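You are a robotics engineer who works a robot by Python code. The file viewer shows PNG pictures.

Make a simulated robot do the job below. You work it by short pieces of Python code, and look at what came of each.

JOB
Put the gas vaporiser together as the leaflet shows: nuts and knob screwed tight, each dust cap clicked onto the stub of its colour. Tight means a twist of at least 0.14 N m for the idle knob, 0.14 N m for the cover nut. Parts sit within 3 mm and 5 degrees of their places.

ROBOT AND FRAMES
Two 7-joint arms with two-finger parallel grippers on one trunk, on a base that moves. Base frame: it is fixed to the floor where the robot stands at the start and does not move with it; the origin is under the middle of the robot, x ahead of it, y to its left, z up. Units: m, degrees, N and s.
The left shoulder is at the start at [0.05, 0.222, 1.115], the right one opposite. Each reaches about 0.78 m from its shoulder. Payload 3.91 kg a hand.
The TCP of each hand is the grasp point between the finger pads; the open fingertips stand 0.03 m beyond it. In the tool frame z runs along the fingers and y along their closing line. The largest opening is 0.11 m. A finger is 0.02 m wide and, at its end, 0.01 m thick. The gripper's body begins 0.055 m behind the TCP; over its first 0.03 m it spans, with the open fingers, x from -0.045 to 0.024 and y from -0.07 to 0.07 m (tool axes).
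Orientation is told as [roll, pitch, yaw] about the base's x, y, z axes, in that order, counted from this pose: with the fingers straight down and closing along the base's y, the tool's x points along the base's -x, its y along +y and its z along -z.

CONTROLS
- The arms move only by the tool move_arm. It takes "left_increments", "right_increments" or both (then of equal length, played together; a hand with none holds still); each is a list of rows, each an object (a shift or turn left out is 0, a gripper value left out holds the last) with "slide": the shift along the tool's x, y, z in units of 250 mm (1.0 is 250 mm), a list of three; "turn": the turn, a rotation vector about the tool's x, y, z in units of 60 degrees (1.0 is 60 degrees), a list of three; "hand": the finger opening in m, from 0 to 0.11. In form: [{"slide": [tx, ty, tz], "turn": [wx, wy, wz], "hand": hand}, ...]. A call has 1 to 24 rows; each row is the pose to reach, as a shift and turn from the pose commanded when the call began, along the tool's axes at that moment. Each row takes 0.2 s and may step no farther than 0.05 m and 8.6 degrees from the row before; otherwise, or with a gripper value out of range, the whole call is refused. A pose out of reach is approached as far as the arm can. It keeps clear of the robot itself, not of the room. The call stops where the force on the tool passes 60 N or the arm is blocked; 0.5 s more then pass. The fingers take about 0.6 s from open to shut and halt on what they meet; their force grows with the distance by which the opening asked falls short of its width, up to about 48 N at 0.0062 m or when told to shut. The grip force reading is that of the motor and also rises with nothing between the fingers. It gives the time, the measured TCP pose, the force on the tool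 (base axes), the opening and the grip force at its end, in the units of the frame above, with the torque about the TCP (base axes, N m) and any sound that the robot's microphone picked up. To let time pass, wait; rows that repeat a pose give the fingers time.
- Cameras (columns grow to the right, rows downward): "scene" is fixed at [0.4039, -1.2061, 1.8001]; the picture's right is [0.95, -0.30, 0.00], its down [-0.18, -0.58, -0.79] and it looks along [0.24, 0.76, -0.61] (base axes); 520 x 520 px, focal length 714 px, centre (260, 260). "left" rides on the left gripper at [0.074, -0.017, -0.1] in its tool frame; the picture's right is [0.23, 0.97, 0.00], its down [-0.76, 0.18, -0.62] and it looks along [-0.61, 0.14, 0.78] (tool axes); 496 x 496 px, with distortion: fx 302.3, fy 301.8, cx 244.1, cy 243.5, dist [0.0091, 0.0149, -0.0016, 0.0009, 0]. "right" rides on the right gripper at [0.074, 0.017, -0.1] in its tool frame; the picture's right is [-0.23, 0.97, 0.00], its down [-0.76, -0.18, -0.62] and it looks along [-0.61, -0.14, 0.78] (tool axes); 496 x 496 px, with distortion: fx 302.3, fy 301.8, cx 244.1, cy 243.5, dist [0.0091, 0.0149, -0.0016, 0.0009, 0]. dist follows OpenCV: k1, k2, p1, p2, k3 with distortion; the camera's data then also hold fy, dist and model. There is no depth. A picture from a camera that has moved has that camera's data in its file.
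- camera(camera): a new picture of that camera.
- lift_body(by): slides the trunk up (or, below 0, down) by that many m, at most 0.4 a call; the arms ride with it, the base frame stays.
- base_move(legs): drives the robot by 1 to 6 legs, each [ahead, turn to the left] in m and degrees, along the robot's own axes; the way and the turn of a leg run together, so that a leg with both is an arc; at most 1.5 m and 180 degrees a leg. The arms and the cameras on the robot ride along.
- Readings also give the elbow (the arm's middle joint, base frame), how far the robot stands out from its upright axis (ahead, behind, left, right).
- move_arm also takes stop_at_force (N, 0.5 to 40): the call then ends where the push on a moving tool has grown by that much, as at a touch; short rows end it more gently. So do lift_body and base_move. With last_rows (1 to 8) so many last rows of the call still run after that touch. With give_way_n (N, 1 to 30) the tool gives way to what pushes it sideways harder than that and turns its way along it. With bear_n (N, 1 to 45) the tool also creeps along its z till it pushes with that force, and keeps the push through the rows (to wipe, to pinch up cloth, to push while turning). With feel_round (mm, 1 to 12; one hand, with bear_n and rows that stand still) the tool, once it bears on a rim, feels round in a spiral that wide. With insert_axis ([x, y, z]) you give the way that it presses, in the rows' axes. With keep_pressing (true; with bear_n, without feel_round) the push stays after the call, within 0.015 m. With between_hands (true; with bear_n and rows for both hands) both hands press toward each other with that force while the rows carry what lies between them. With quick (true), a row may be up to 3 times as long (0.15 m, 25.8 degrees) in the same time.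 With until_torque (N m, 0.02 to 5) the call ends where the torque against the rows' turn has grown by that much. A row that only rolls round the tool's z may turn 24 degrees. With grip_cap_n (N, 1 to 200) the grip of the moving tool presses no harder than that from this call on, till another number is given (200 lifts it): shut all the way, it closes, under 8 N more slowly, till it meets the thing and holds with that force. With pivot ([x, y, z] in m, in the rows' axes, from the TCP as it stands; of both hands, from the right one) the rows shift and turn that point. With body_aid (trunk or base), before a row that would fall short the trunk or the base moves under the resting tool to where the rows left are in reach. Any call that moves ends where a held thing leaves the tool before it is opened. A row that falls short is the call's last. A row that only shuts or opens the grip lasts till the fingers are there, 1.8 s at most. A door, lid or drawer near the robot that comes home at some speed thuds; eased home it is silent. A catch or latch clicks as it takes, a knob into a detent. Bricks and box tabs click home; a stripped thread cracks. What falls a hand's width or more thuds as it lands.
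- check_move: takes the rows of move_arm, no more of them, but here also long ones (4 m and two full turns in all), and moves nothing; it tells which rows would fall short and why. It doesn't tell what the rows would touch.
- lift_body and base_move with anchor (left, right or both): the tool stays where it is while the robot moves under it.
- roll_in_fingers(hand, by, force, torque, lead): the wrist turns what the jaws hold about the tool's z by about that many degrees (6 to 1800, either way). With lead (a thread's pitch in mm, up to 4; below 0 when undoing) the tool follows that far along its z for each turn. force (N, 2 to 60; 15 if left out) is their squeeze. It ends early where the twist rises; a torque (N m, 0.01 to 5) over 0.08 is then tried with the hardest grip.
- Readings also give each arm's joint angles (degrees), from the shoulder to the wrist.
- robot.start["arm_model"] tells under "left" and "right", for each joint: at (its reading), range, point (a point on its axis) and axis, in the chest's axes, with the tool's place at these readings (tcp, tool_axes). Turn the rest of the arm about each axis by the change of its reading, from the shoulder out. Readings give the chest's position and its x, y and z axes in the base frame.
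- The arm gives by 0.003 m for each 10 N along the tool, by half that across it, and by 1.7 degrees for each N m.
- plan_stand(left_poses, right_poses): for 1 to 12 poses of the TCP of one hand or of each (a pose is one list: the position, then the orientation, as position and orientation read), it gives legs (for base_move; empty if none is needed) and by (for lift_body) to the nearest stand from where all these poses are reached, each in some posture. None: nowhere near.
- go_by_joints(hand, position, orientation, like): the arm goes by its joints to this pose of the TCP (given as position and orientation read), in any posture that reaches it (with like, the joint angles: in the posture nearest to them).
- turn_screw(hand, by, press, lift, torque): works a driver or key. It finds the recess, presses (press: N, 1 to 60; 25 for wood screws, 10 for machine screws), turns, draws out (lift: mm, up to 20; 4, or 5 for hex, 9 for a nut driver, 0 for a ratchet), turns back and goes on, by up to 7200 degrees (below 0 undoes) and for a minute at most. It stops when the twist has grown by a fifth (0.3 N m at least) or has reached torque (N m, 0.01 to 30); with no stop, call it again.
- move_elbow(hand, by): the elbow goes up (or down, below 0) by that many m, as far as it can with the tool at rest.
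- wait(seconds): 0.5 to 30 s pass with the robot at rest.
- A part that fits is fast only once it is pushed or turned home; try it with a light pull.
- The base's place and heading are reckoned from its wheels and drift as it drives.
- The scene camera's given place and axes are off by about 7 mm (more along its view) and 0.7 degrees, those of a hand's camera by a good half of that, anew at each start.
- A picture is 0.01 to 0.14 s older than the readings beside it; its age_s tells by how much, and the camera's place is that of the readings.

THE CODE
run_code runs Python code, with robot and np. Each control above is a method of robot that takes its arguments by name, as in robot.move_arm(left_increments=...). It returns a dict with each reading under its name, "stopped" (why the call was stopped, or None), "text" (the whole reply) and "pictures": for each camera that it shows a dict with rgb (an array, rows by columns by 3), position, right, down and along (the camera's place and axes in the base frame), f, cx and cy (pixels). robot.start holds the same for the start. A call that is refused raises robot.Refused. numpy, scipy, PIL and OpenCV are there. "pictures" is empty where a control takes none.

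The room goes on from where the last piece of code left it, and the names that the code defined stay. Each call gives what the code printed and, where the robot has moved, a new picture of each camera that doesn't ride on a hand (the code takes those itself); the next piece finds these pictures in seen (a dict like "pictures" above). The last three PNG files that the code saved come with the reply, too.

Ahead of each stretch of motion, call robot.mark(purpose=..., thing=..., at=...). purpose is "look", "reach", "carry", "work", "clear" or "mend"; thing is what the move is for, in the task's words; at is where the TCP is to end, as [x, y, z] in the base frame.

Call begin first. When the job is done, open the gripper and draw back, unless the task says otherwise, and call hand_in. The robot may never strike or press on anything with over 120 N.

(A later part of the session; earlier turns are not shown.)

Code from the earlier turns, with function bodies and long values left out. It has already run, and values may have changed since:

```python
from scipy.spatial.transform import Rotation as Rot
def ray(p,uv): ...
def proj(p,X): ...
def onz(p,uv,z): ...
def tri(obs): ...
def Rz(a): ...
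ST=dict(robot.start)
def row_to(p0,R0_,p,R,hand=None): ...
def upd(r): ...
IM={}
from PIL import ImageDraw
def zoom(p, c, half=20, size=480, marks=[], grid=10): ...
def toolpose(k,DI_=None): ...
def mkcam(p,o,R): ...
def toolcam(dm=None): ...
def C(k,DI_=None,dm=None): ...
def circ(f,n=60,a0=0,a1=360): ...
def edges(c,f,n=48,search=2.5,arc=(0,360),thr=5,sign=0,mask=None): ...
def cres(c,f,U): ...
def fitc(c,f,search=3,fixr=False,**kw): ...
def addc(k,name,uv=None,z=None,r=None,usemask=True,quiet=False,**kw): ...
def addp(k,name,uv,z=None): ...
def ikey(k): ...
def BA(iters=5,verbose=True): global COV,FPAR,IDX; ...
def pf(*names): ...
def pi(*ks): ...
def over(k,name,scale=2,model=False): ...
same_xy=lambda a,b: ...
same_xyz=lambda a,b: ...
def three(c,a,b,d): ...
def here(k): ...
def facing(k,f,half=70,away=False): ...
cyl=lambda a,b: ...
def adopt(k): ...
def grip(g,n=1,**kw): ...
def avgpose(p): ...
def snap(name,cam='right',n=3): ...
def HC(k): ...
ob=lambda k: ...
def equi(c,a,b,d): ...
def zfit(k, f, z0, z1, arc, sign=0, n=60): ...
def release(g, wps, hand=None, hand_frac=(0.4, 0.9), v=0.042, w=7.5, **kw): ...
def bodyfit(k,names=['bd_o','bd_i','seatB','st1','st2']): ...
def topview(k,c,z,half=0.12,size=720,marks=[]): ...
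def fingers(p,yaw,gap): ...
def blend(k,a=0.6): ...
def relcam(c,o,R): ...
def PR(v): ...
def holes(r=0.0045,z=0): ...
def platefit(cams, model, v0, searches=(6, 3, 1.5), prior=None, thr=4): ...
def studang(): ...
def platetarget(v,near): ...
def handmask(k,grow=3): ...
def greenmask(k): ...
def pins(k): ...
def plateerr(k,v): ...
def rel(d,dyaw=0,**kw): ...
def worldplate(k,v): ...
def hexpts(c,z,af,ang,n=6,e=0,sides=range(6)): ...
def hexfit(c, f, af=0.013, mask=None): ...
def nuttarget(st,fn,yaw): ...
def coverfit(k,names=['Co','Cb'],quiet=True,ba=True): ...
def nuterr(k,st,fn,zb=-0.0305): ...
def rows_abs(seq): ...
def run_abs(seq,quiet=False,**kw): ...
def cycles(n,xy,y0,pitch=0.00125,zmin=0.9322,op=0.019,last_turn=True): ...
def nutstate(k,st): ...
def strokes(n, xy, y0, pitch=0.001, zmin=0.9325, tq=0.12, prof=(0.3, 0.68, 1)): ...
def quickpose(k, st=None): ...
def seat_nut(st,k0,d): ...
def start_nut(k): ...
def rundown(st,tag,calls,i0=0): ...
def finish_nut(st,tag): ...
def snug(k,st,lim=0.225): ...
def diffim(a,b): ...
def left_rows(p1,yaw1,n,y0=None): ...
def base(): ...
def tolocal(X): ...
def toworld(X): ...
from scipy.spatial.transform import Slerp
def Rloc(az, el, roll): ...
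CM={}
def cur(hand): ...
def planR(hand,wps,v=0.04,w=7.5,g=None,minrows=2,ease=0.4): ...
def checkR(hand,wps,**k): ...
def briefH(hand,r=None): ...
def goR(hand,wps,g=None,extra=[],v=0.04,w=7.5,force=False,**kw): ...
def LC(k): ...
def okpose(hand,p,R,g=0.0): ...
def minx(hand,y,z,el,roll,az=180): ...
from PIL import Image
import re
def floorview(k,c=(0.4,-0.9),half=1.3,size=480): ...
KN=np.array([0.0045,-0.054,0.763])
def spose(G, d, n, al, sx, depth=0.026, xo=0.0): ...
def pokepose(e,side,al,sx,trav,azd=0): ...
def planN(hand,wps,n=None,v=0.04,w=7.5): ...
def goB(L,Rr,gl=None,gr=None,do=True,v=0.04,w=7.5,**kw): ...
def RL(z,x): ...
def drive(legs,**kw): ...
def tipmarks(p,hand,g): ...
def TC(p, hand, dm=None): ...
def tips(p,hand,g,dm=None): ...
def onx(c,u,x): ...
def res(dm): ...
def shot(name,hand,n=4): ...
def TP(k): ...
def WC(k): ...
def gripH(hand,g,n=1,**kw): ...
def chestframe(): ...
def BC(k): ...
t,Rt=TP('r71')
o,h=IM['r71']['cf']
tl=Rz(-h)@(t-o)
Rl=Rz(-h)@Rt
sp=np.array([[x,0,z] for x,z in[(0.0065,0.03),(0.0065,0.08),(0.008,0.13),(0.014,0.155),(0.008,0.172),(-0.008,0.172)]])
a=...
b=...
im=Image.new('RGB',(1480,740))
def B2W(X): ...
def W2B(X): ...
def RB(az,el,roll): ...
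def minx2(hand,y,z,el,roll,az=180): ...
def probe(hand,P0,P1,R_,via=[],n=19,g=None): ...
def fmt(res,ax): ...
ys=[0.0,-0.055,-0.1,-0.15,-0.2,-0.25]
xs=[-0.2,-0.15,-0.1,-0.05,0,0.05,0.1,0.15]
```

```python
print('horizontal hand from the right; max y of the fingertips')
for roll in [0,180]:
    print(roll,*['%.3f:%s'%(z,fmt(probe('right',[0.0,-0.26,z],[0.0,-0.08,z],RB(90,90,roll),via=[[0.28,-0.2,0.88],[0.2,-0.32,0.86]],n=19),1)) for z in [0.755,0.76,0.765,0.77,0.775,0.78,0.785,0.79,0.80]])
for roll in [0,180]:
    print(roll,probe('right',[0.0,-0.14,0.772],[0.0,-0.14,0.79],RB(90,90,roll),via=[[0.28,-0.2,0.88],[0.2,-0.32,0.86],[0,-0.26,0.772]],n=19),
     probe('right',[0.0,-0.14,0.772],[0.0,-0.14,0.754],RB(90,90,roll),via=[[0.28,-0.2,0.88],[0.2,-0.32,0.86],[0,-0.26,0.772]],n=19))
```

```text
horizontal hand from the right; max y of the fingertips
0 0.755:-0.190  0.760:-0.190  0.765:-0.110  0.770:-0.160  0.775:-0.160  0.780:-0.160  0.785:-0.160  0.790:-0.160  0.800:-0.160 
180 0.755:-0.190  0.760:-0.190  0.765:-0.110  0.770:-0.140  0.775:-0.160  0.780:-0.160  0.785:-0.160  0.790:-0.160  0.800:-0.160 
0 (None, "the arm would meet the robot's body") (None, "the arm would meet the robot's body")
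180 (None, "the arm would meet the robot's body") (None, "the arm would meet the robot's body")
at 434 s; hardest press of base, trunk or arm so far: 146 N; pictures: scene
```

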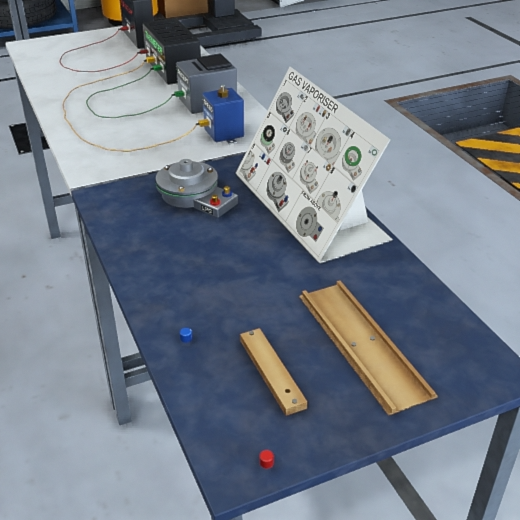

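```python
def RBv(z,x): return Rz(chestframe()[1]-base()[2])@RL(z,x)
CM.pop('right',None)
for nm,Rs_ in [('cam front',RBv([0,1,-0.06],[1,0,0])),('cam down',RBv([0,1,0],[0,0,-1])),('cam 45',RBv([0,1,0],[1,0,-1]))]:
    Rm=Slerp([0,1],Rot.from_matrix([cur('right')[1],Rs_]))
    w=[(B2W([0.29,-0.09,0.905]),Rm(0.05).as_matrix()),(B2W([0.25,-0.30,0.86]),Rm(0.5).as_matrix()),(B2W([0.08,-0.38,0.80]),Rm(0.9).as_matrix()),(B2W([-0.03,-0.37,0.775]),Rs_)]
    print(nm,checkR('right',w),'|',checkR('right',w+[(B2W([-0.03,-0.195,0.773]),Rs_),(B2W([0.11,-0.195,0.773]),Rs_)]))
Lo=[(B2W([0.33,0.08,0.92]),RB(205,25,0)),(B2W([0.22,-0.04,0.82]),RB(180,50,0))]
print(checkR('left',Lo))
```

```text
cam front 18 every row is in reach | 26 right hand would fall short: row 22, 23 (row 22: the arm would meet the robot's body; short by 0.033 m and 0.0 degrees; another posture of the arm reaches the last pose; with body_aid the robot looks for a place from which the rows are in reach)
cam down 17 every row is in reach | 26 right hand would fall short: row 22, 23 (row 22: the arm would meet the robot's body; short by 0.033 m and 0.0 degrees; another posture of the arm reaches the last pose; with body_aid the robot looks for a place from which the rows are in reach)
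cam 45 17 every row is in reach | 25 right hand would fall short: row 22, 23 (row 22: the arm would meet the robot's body; short by 0.035 m and 0.0 degrees; another posture of the arm reaches the last pose; with body_aid the robot looks for a place from which the rows are in reach)
13 left hand would fall short: row 11, 12, 13 (row 11: the arm would meet the other arm; short by 0.029 m and 5.0 degrees; the last pose is in reach with the trunk moved by -0.2 m; with body_aid the robot looks for a place from which the rows are in reach)
at 434 s; hardest press of base, trunk or arm so far: 146 N; pictures: scene
```

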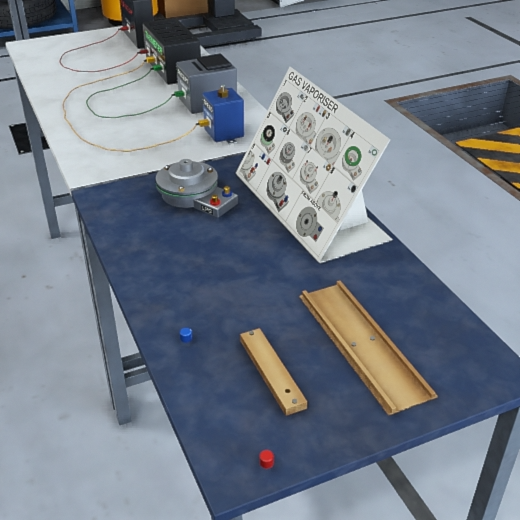

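```python
via=[[0.26,-0.2,0.88],[0.15,-0.33,0.83],[-0.03,-0.33,0.772]]
for nm,Rs_ in [('cam front',RBv([0,1,-0.06],[1,0,0])),('cam down',RBv([0,1,0],[0,0,-1]))]:
    for z in [0.767,0.772]:
        print(nm,z,'insert',fmt(probe('right',[-0.03,-0.24,z],[-0.03,-0.15,z],Rs_,via=via,n=19),1),*['y%.3f:%s'%(y,fmt(probe('right',[-0.03,y,z],[0.12,y,z],Rs_,via=via,n=16),0)) for y in(-0.163,-0.17,-0.18)])
```

```text
cam front 0.767 insert -0.160  y-0.163: 0.050  y-0.170: 0.050  y-0.180: 0.050 
cam front 0.772 insert -0.160  y-0.163:  free  y-0.170:  free  y-0.180:  free 
cam down 0.767 insert   free  y-0.163:  free  y-0.170:  free  y-0.180:  free 
cam down 0.772 insert -0.160  y-0.163:  free  y-0.170:  free  y-0.180:  free
at 434 s; hardest press of base, trunk or arm so far: 146 N; pictures: scene
```

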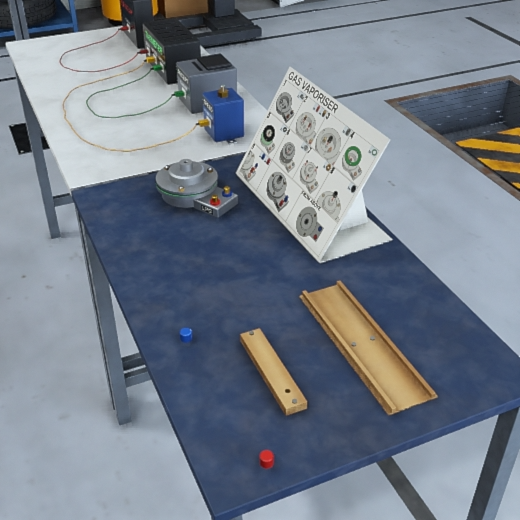

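```python
BOX=[(np.array([-0.102,-0.157,0.779]),np.array([0.102,0.157,1.0])),(np.array([-0.152,-0.2,0.2]),np.array([0.152,0.2,0.7505]))]
def boxd(X): return min(np.linalg.norm(np.maximum(np.maximum(lo-X,X-hi),0)) for lo,hi in BOX)
SP=np.array([[x,0,z] for z in(0.05,0.08,0.11,0.135) for x in(-0.007,0.007)]+[[0.014,0,0.157],[-0.014,0,0.157],[0.008,0,0.175],[-0.008,0,0.175]])
def spclear(w,**k): return [round(min(boxd(W2B(p+R@q)) for q in SP),3) for p,R in planR('right',w,**k)]
RSW=RBv([0,1,-0.06],[1,0,0]);Rm=Slerp([0,1],Rot.from_matrix([cur('right')[1],RSW]))
w=[(B2W([0.295,-0.075,0.91]),Rm(0.02).as_matrix()),(B2W([0.26,-0.30,0.86]),Rm(0.5).as_matrix()),(B2W([0.08,-0.40,0.79]),Rm(0.9).as_matrix()),(B2W([-0.03,-0.395,0.76]),RSW)]
cl=spclear(w);print(cl)
if min(cl[2:])>0.012:
    robot.mark(purpose='mend',thing='idle knob lying in the slot under the pelvis',at=list(map(float,w[-1][0])))
    r=goR('right',w)
    Lo=[(B2W([0.33,0.08,0.92]),RB(205,25,0)),(B2W([0.21,-0.05,0.79]),RB(180,50,0))]
    robot.mark(purpose='mend',thing='idle knob lying in the slot under the pelvis',at=list(map(float,Lo[-1][0])))
    r=goR('left',Lo,g=0.06)
def shots(n):
    for h in('left','right'): shot(h[0]+str(n),h)['cf']=chestframe()
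def both(n,name='a.png'):
    im=Image.new('RGB',(1488,744));[im.paste(Image.fromarray(IM[h+str(n)]['rgb']).resize((744,744),Image.LANCZOS),(744*i,0)) for i,h in enumerate('lr')];im.save(name)
shots(72);both(72)
```

```text
[np.float64(0.013), np.float64(0.037), np.float64(0.052), np.float64(0.052), np.float64(0.047), np.float64(0.043), np.float64(0.036), np.float64(0.027), np.float64(0.019), np.float64(0.011), np.float64(0.003), np.float64(0.004), np.float64(0.014), np.float64(0.025), np.float64(0.033), np.float64(0.03), np.float64(0.024), np.float64(0.02)]
at 434 s; hardest press of base, trunk or arm so far: 146 N; pictures: a.png
```

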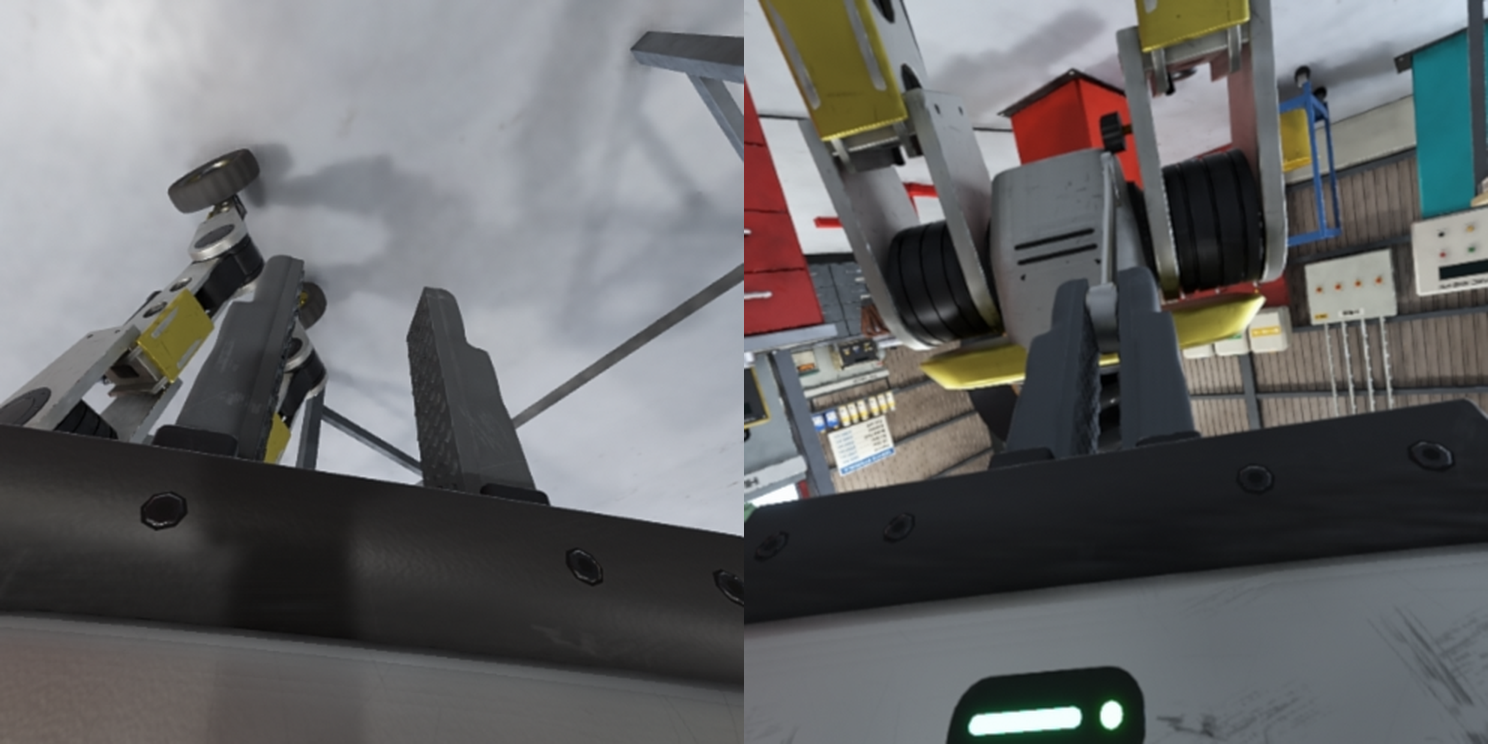

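```python
w=[(B2W([0.295,-0.075,0.91]),Rm(0.02).as_matrix()),(B2W([0.285,-0.33,0.87]),Rm(0.5).as_matrix()),(B2W([0.10,-0.42,0.80]),Rm(0.9).as_matrix()),(B2W([-0.03,-0.395,0.76]),RSW)]
cl=spclear(w);print(np.array(cl))
if min(cl[2:])>0.015:
    robot.mark(purpose='mend',thing='idle knob lying in the slot under the pelvis',at=list(map(float,w[-1][0])))
    r=goR('right',w)
    Lo=[(B2W([0.33,0.08,0.92]),RB(205,25,0)),(B2W([0.21,-0.05,0.79]),RB(180,50,0))]
    robot.mark(purpose='mend',thing='idle knob lying in the slot under the pelvis',at=list(map(float,Lo[-1][0])))
    if r and not r['stopped']: r=goR('left',Lo,g=0.06)
shots(72);both(72)
```

```text
[0.012 0.036 0.053 0.056 0.057 0.058 0.058 0.055 0.053 0.045 0.033 0.026 0.028 0.036 0.046 0.054 0.049 0.038 0.026 0.02 ]
t 438.4 local [ 0.0452 -0.4193  0.7799] pos [0.6781, -1.5477, 0.7799] [-82.8, -1.7, -111.3] F [-0.7, 0.2, 0.1] gap 0.0086 48.0 q [8.2, 60.7, -108.9, 38.1, 8.0, 106.3, -93.6] chest [0.2777, -1.4192, 1.2198]
   stopped in row 19 (right hand): the arm was blocked (forearm on something outside); the commanded pose is now the measured one ["right joints allow a turn about the tool's z of: [270.0, -80.0]", 'the right forearm leant on something, up to 37 N', 'hardest press of base, trunk or arm so far: 146 N', 'stops so far: 2', 'stopped in row 19 (right hand): the arm was blocked (forearm on something outside); the commanded pose is now the measured one']
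at 438 s; hardest press of base, trunk or arm so far: 146 N; pictures: scene, a.png
```

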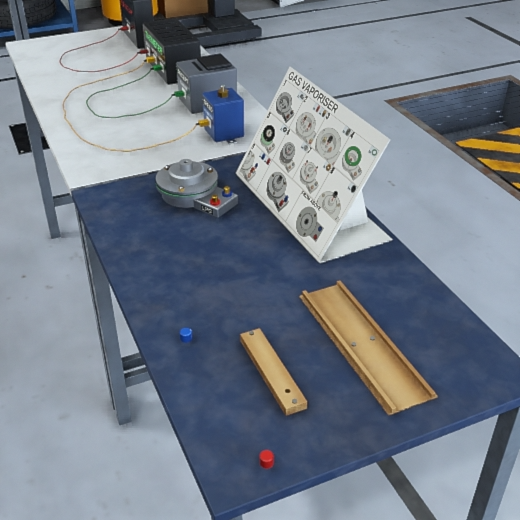

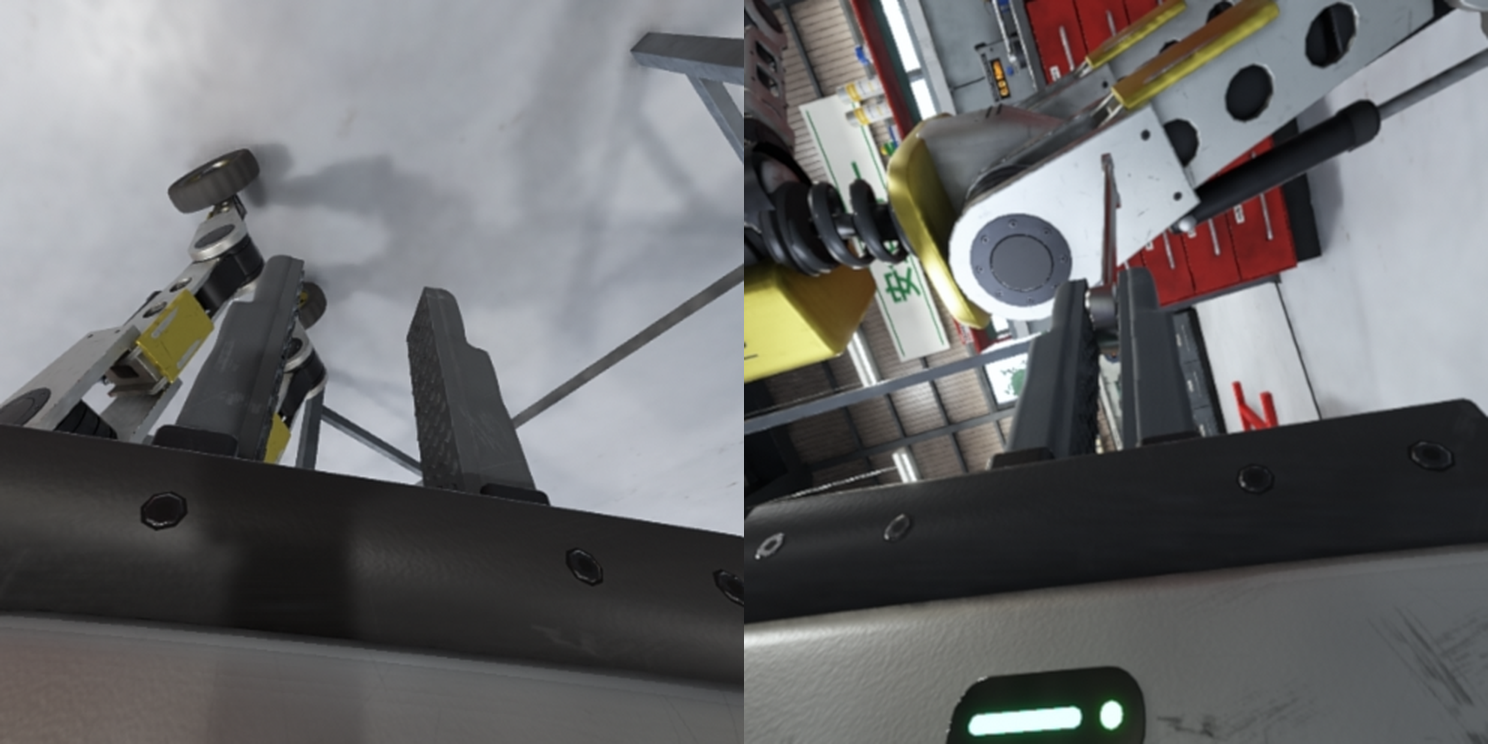

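```python
print(r['text'])
t,Rt=TP('r72');wr=t-Rt[:,2]*0.19;el=np.array(ST['right_elbow']);print('wrist',wr,'elbow',el,W2B(wr),W2B(el))
seg=np.array([wr+(el-wr)*a for a in np.linspace(0,1,6)])
ims=[]
for k,p in IM.items():
    if p['cam']=='scene': continue
    c=WC(k);X=seg.mean(0);d=(X-c['position'])@c['along'];u=proj(c,X)
    if d>0.1 and -60<u[0]<556 and -40<u[1]<370: print(k,u.round(),round(float(d),2));ims.append((k,u))
im=Image.new('RGB',(1488,992))
for i,k in enumerate(([k for k,u in ims][-4:]+['l68','r71'])[-6:]):
    a=zoom(IM[k],(248,248),248,496,marks=[proj(WC(k),seg)],grid=50);ImageDraw.Draw(a).text((200,480),k,fill=(255,255,0));im.paste(a,(496*(i%3),496*(i//3)))
im.save('a.png')
for z in(0.75,0.85,0.95): print(onz(WC('l68'),np.array([459.,302]),z))
print(WC('r71')['position'],ray(WC('r71'),np.array([487.,60])))
```

```text
clock: 438.4
left_position: [0.1799, -0.9626, 1.0671]
left_orientation: [-0.2, 0.0, -58.0]
left_wrist_force: [1.0, 0.2, 0.3]
left_moment: [-0.02, 0.06, 0.02]
left_finger_gap: 0.0352
left_finger_force: 0.1
left_joint angles: [96.2, 65.8, -89.4, 117.6, 95.1, -94.6, -72.6]
left_elbow: [-0.0948, -1.0548, 1.2338]
right_position: [0.6781, -1.5477, 0.7799]
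right_orientation: [-82.8, -1.7, -111.3]
right_wrist_force: [-0.7, 0.2, 0.1]
right_moment: [-0.05, -0.07, -0.01]
right_finger_gap: 0.0086
right_finger_force: 48.0
right_joint angles: [8.2, 60.7, -108.9, 38.1, 8.0, 106.3, -93.6]
right_elbow: [0.7394, -1.5481, 1.0575]
right joints allow a turn about the tool's z of: [270.0, -80.0]
the right forearm leant on something, up to 37 N
trunk travel left (down, up): [-0.461, 0.022]
robot x, y, heading: [0.2751, -1.4233, 66.7]
stands out: [0.442, 0.293, 0.548, 0.646]
chest position: [0.2777, -1.4192, 1.2198]
chest axes: [[0.3982, 0.9173, -0.0009], [-0.9173, 0.3982, -0.0006], [-0.0002, 0.0011, 1.0]]
hardest press of base, trunk or arm so far: 146 N
stops so far: 2
stopped in row 19 (right hand): the arm was blocked (forearm on something outside); the commanded pose is now the measured one
wrist [ 0.8538 -1.6157  0.8024] elbow [ 0.7394 -1.5481  1.0575] [ 0.0492 -0.6067  0.8024] [ 0.0656 -0.4748  1.0575]
[ 1.6786 -1.0377  0.75  ]
[ 1.5394 -0.9658  0.85  ]
[ 1.4002 -0.8938  0.95  ]
[ 0.4966 -1.0992  0.8773] [ 0.1381 -0.9737 -0.1809]
at 438 s; hardest press of base, trunk or arm so far: 146 N; pictures: a.png
```

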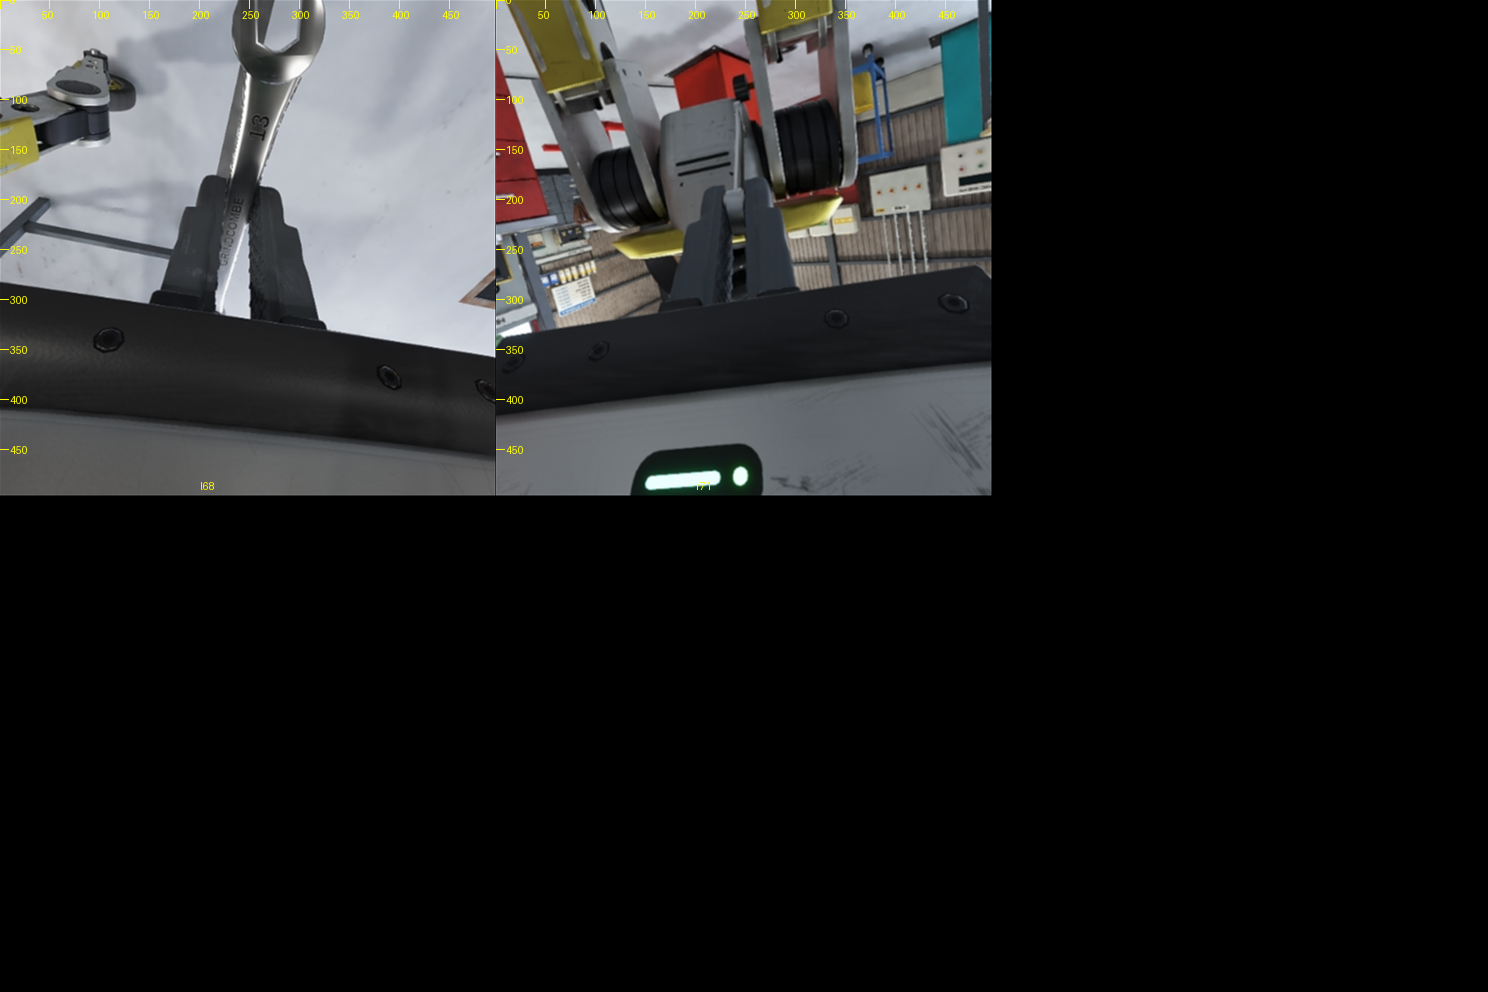

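```python
print('leg foot l68',onz(WC('l68'),np.array([45.,200]),0))
for k,u in [('l72',(422,28))]: print(k,onz(WC(k),np.array(u,float),0))
def floorview2(k,c=(0.6,-1.2),half=1.2,size=700):
    IM['_t']=WC(k);a=floorview('_t',c,half,size);IM.pop('_t');return a
im=Image.new('RGB',(1400,700));im.paste(floorview2('l68'),(0,0));im.paste(floorview2('l72'),(700,0));im.save('a.png')
```

```text
leg foot l68 [ 0.681 -1.681  0.   ]
l72 [ 0.558  -0.5723  0.    ]
at 438 s; hardest press of base, trunk or arm so far: 146 N; pictures: a.png
```

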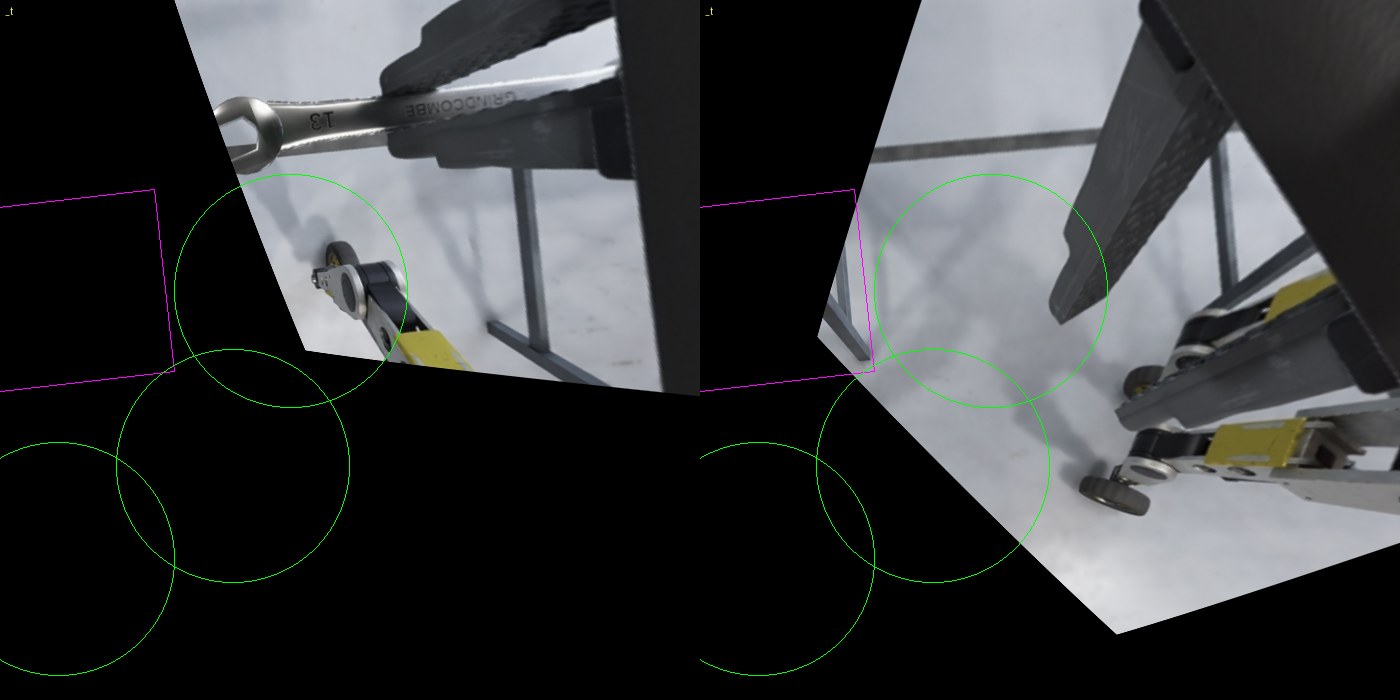

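```python
def drive(legs,**kw):
    o,h=chestframe();loc={k:(W2B(cur(k)[0]),Rz(-h)@cur(k)[1]) for k in('left','right')}
    r=upd(robot.base_move(legs=legs,**kw))
    for k in loc: CM[k]=(B2W(loc[k][0]),Rz(chestframe()[1])@loc[k][1])
    print('base',base());briefH('left');briefH('right',r);return r
def briefH(hand,r=None):
    print('t',ST['clock'],hand,'body',W2B(ST[hand+'_position']),'pos',ST[hand+'_position'],ST[hand+'_orientation'],'F',ST[hand+'_wrist_force'],'gap',ST[hand+'_finger_gap'],ST[hand+'_finger_force'],'q',ST[hand+'_joint angles'],'chest',ST['chest position'])
    if r: print('  ',r['stopped'],[l for l in r['text'].split('\n') if l.split(':')[0] not in robot.start])
robot.mark(purpose='mend',thing='idle knob lying in the slot under the pelvis',at=list(map(float,B2W([0.22,-0.395,0.76]))))
r=drive([[0.25,0]])
if not r['stopped']:
    RSW=RBv([0,1,-0.06],[1,0,0]);w=[(B2W([-0.03,-0.395,0.76]),RSW)];cl=spclear(w);print(np.array(cl))
    if min(cl)>0.015: r=goR('right',w,v=0.03)
    Lo=[(B2W([0.33,0.08,0.92]),RB(205,25,0)),(B2W([0.21,-0.05,0.79]),RB(180,50,0))]
    robot.mark(purpose='mend',thing='idle knob lying in the slot under the pelvis',at=list(map(float,Lo[-1][0])))
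    if r and not r['stopped']: r=goR('left',Lo,g=0.06)
shots(73);both(73)
```

```text
base [ 0.3807 -1.1847 66.3   ]
t 440.1 left body [0.3828 0.273  1.0671] pos [0.2857, -0.7255, 1.0671] [-0.3, 0.0, -58.2] F [0.1, -0.2, -0.3] gap 0.0352 0.0 q [96.2, 65.8, -89.4, 117.5, 95.2, -94.6, -72.6] chest [0.3823, -1.1856, 1.2197]
t 440.1 right body [ 0.0434 -0.4189  0.7781] pos [0.7835, -1.3138, 0.7781] [-82.7, -2.0, -111.1] F [0.4, 0.7, -0.5] gap 0.0086 48.1 q [8.4, 60.9, -109.0, 38.3, 7.8, 106.2, -93.4] chest [0.3823, -1.1856, 1.2197]
   None ['the right forearm leant on something, up to 10 N', 'hardest press of base, trunk or arm so far: 146 N', 'stops so far: 2']
[0.041 0.033 0.024 0.02 ]
t 441.7 right body [-0.0294 -0.3958  0.7595] pos [0.7324, -1.3722, 0.7595] [-86.1, -0.3, -113.3] F [0.0, 0.2, 0.1] gap 0.0086 47.8 q [-5.9, 50.0, -106.0, 23.7, 12.0, 113.1, -102.5] chest [0.3816, -1.1866, 1.2189]
   None ["right joints allow a turn about the tool's z of: [280.0, -70.0]", 'hardest press of base, trunk or arm so far: 146 N', 'stops so far: 2']
t 444.9 left body [ 0.2159 -0.0487  0.7864] pos [0.5128, -1.0083, 0.7864] [-0.2, -50.1, -112.9] F [0.1, 1.0, -1.0] gap 0.06 0.1 q [52.0, -0.4, -101.0, 64.7, 105.8, -85.1, -116.3] chest [0.3816, -1.1866, 1.2186]
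   None ["left joints allow a turn about the tool's z of: [50.0, -310.0]", 'hardest press of base, trunk or arm so far: 146 N', 'stops so far: 2']
at 445 s; hardest press of base, trunk or arm so far: 146 N; pictures: scene, a.png
```

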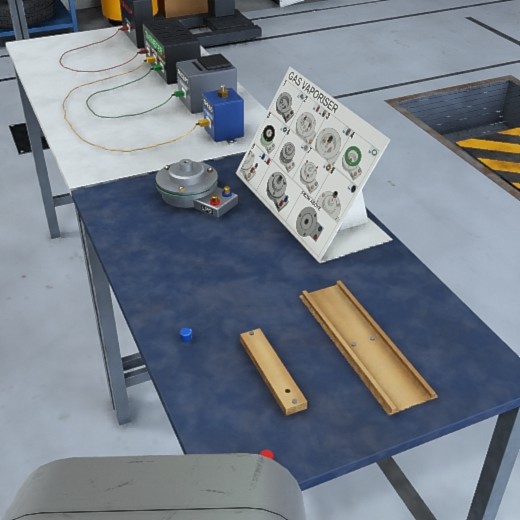

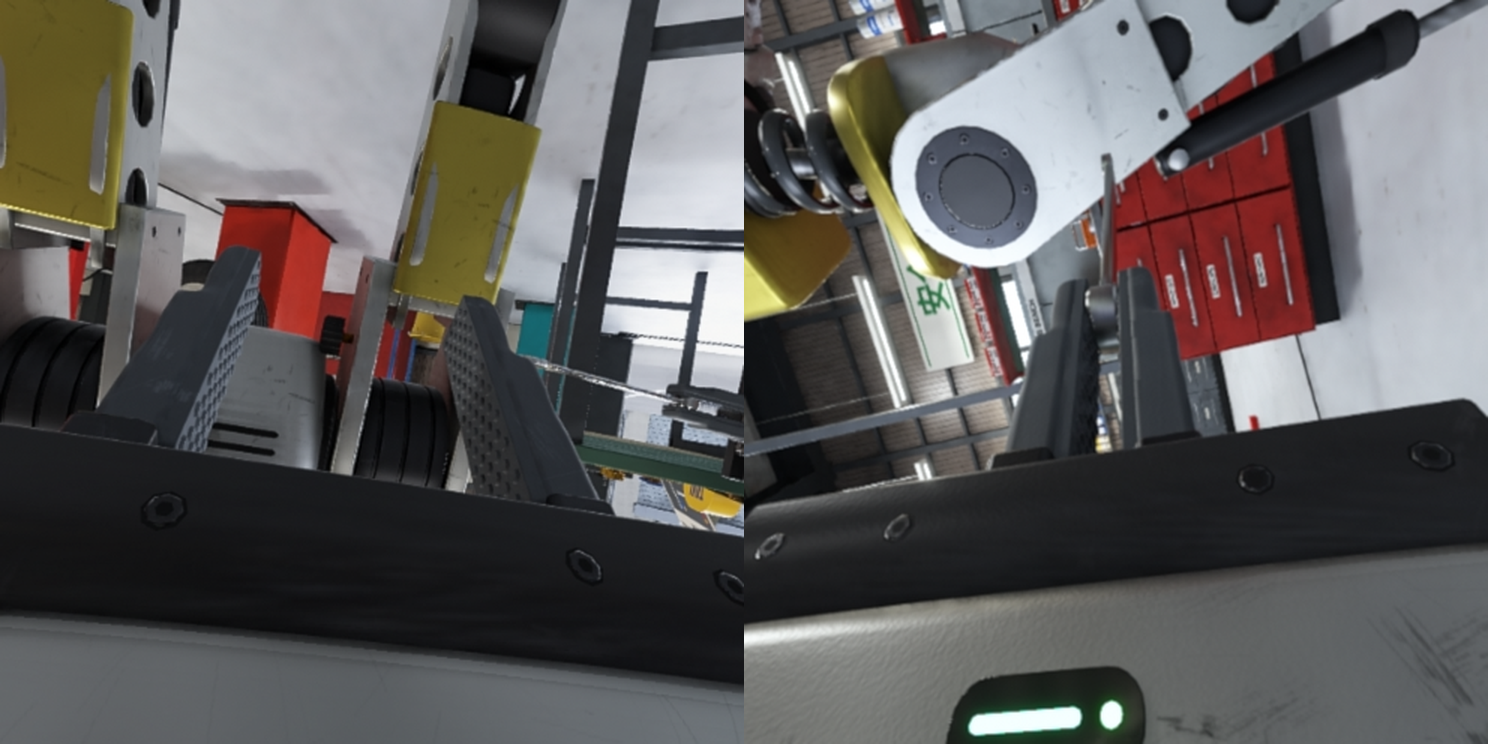

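```python
robot.mark(purpose='mend',thing='idle knob lying in the slot under the pelvis',at=list(map(float,B2W([-0.03,-0.395,0.772]))))
z0=ST['chest position'][2]
r=upd(robot.lift_body(by=0.012));CM.clear();briefH('left');briefH('right',r)
shots(74)
KN=np.array([0.0127,-0.0538,0.7631])
im=Image.new('RGB',(1440,720));[im.paste(zoom(IM[k],proj(BC(k),KN),30,720,marks=[proj(BC(k),KN)]),(720*i,0)) for i,k in enumerate(['l73','l74'])];im.save('a.png')
print(*['%.3f:%s'%(z,fmt(probe('right',[0.0,-0.26,z],[0.0,-0.08,z],RB(90,90,0),via=[],n=19),1)) for z in np.arange(0.758,0.79,0.002)])
```

```text
t 445.8 left body [ 0.2153 -0.0473  0.7976] pos [0.5122, -1.0076, 0.7976] [-0.1, -50.2, -113.0] F [0.9, 0.4, 0.4] gap 0.06 0.2 q [52.4, -0.6, -101.8, 64.4, 106.6, -84.7, -116.6] chest [0.3825, -1.1859, 1.2311]
t 445.8 right body [-0.0294 -0.3943  0.7698] pos [0.7319, -1.3709, 0.7698] [-86.1, -0.4, -113.2] F [0.6, -0.9, -0.3] gap 0.0086 47.7 q [-5.5, 49.6, -107.3, 23.2, 13.0, 113.3, -102.6] chest [0.3825, -1.1859, 1.2311]
   None ['hardest press of base, trunk or arm so far: 146 N', 'stops so far: 2']
0.758:-0.190  0.760:-0.190  0.762:-0.190  0.764:-0.190  0.766:-0.160  0.768:-0.110  0.770:-0.110  0.772:-0.110  0.774:-0.110  0.776:-0.110  0.778:-0.130  0.780:-0.160  0.782:-0.160  0.784:-0.160  0.786:-0.160  0.788:-0.160  0.790:-0.160
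at 446 s; hardest press of base, trunk or arm so far: 146 N; pictures: scene, a.png
```

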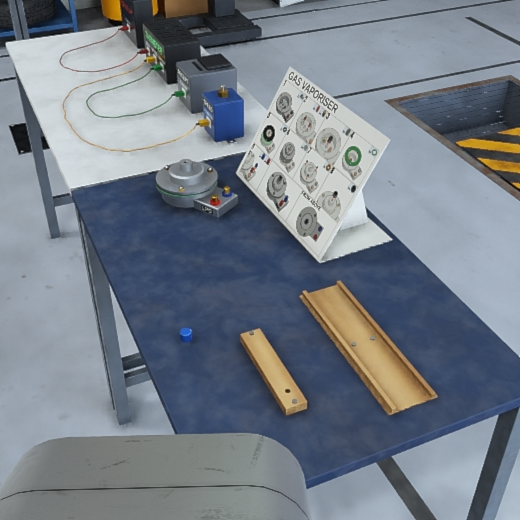

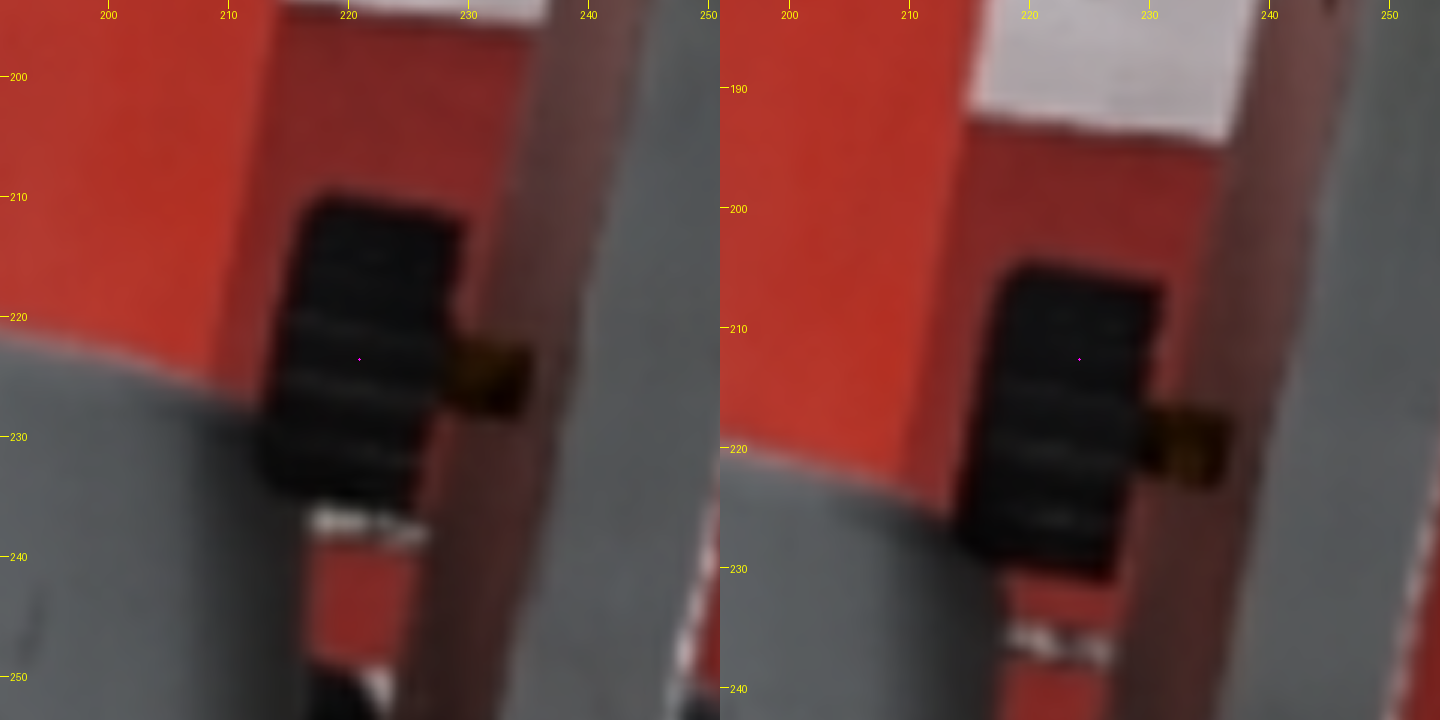

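```python
BOX=[(np.array([-0.102,-0.157,0.789]),np.array([0.102,0.157,1.0])),(np.array([-0.152,-0.2,0.2]),np.array([0.152,0.2,0.7562]))]
KN=np.array([0.0127,-0.0538,0.769])
RSW=RBv([0,1,-0.055],[1,0,0])
w=[(B2W([-0.03,-0.385,0.7795]),RSW),(B2W([-0.03,-0.36,0.7805]),RSW),(B2W([-0.028,-0.195,0.7805]),RSW)]
print(np.array(spclear(w,v=0.02)))
robot.mark(purpose='mend',thing='idle knob lying in the slot under the pelvis',at=list(map(float,w[-1][0])))
r=goR('right',w,v=0.02,stop_at_force=4)
shots(75);both(75)
t,Rt=TP('r75');print('tip',W2B(t+Rt@[0,0,0.172]))
zoom(IM['l75'],proj(BC('l75'),KN),50,800,marks=[proj(WC('l75'),np.array([t+Rt@q for q in SP]))]).save('b.png')
```

```text
[0.018 0.014 0.015 0.015 0.015 0.015 0.015 0.015 0.013 0.013 0.011 0.011]
t 454.4 right body [-0.0294 -0.1959  0.7836] pos [0.5502, -1.2914, 0.7836] [-87.0, 0.1, -113.9] F [-0.7, 0.1, -0.5] gap 0.0086 48.1 q [0.5, 58.8, -106.1, 80.3, 9.9, 66.9, -106.9] chest [0.3825, -1.1859, 1.2309]
   None ["right joints allow a turn about the tool's z of: [290.0, -70.0]", 'hardest press of base, trunk or arm so far: 146 N', 'stops so far: 2']
tip [-0.0289 -0.0241  0.7739]
at 454 s; hardest press of base, trunk or arm so far: 146 N; pictures: scene, a.png, b.png
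```

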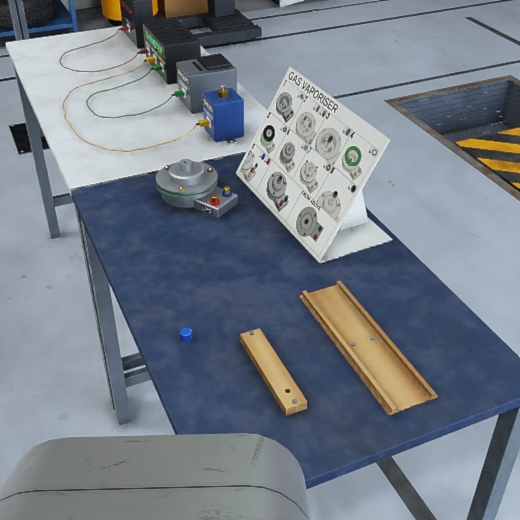

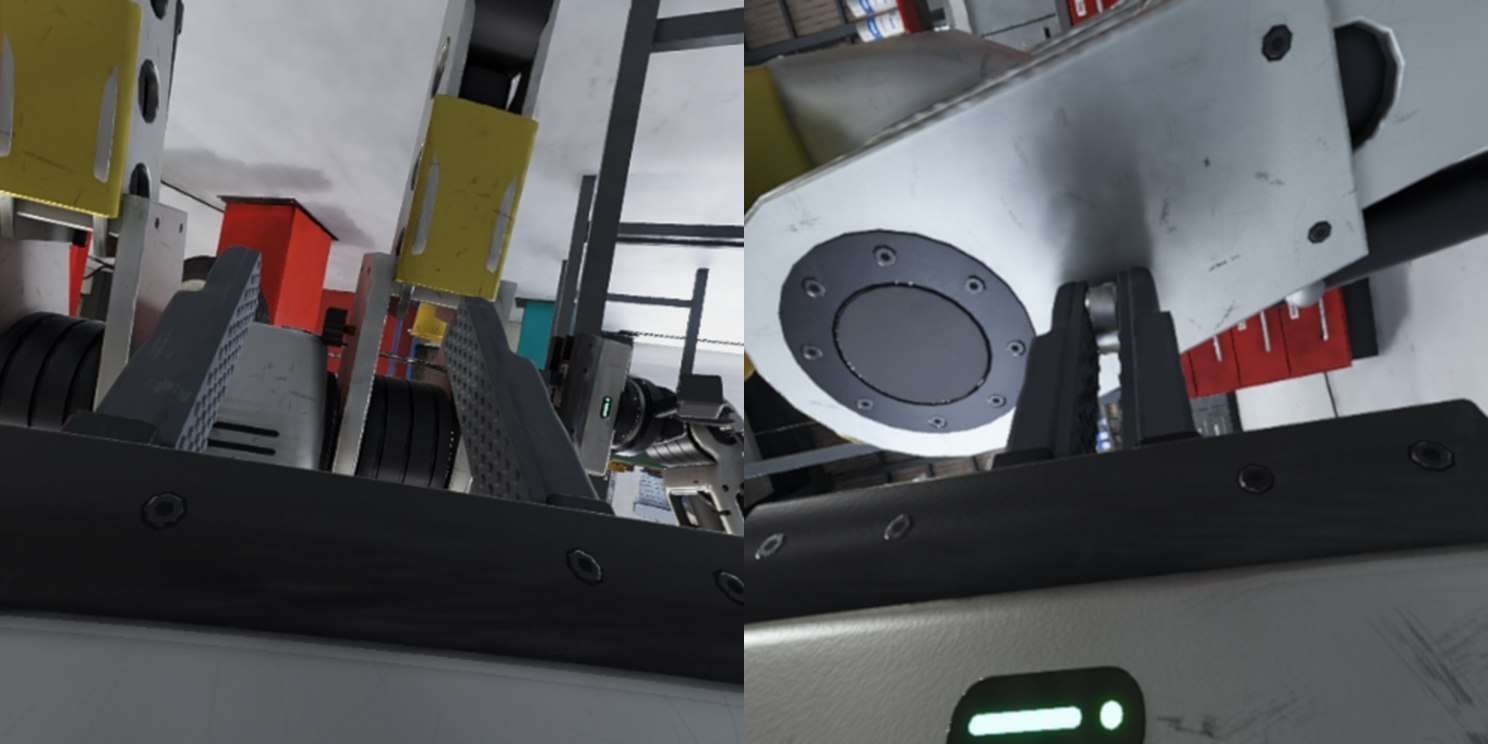

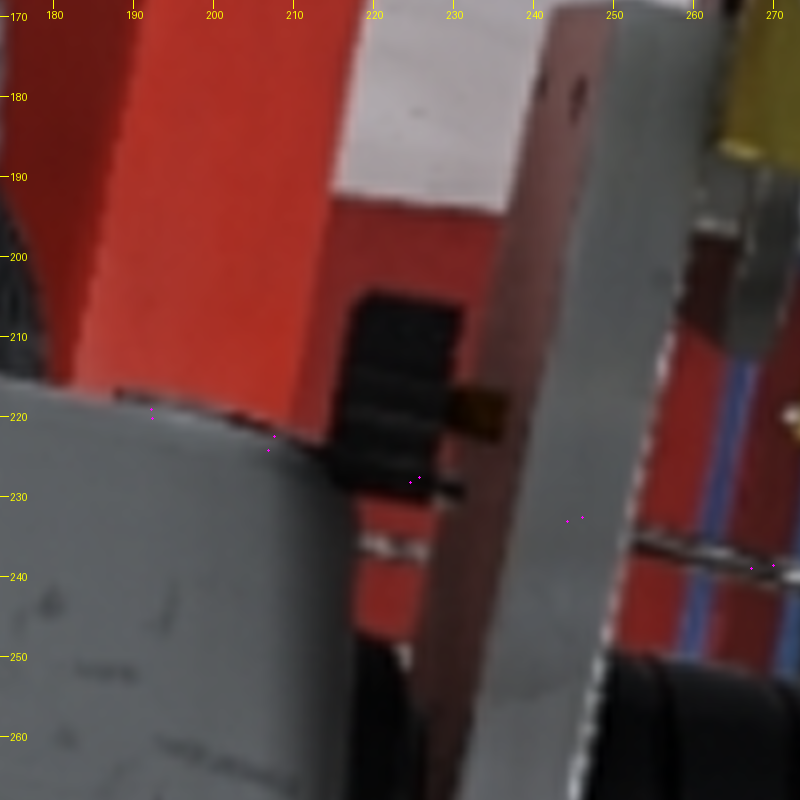

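```python
RSW=RBv([0,1,-0.075],[1,0,0])
w=[(B2W([-0.018,-0.195,0.7775]),RSW),(B2W([0.05,-0.195,0.7775]),RSW)]
robot.mark(purpose='mend',thing='idle knob lying in the slot under the pelvis',at=list(map(float,w[-1][0])))
r=goR('right',w,v=0.006,stop_at_force=4)
shots(76)
t,Rt=TP('r76');print('tip',W2B(t+Rt@[0,0,0.172]))
both(76);zoom(IM['l76'],proj(BC('l76'),KN),60,800,marks=[proj(WC('l76'),np.array([t+Rt@q for q in SP]))]).save('b.png')
```

```text
t 458.1 right body [ 0.0513 -0.196   0.7807] pos [0.5826, -1.2175, 0.7807] [-86.2, 0.1, -113.7] F [0.4, 0.7, -0.5] gap 0.0086 47.7 q [11.0, 60.2, -105.8, 82.3, 8.9, 65.2, -96.2] chest [0.3825, -1.1859, 1.2306]
   None ["right joints allow a turn about the tool's z of: [280.0, -90.0]", 'hardest press of base, trunk or arm so far: 146 N', 'stops so far: 2']
tip [ 0.0514 -0.0247  0.7684]
at 458 s; hardest press of base, trunk or arm so far: 146 N; pictures: scene, a.png, b.png
```

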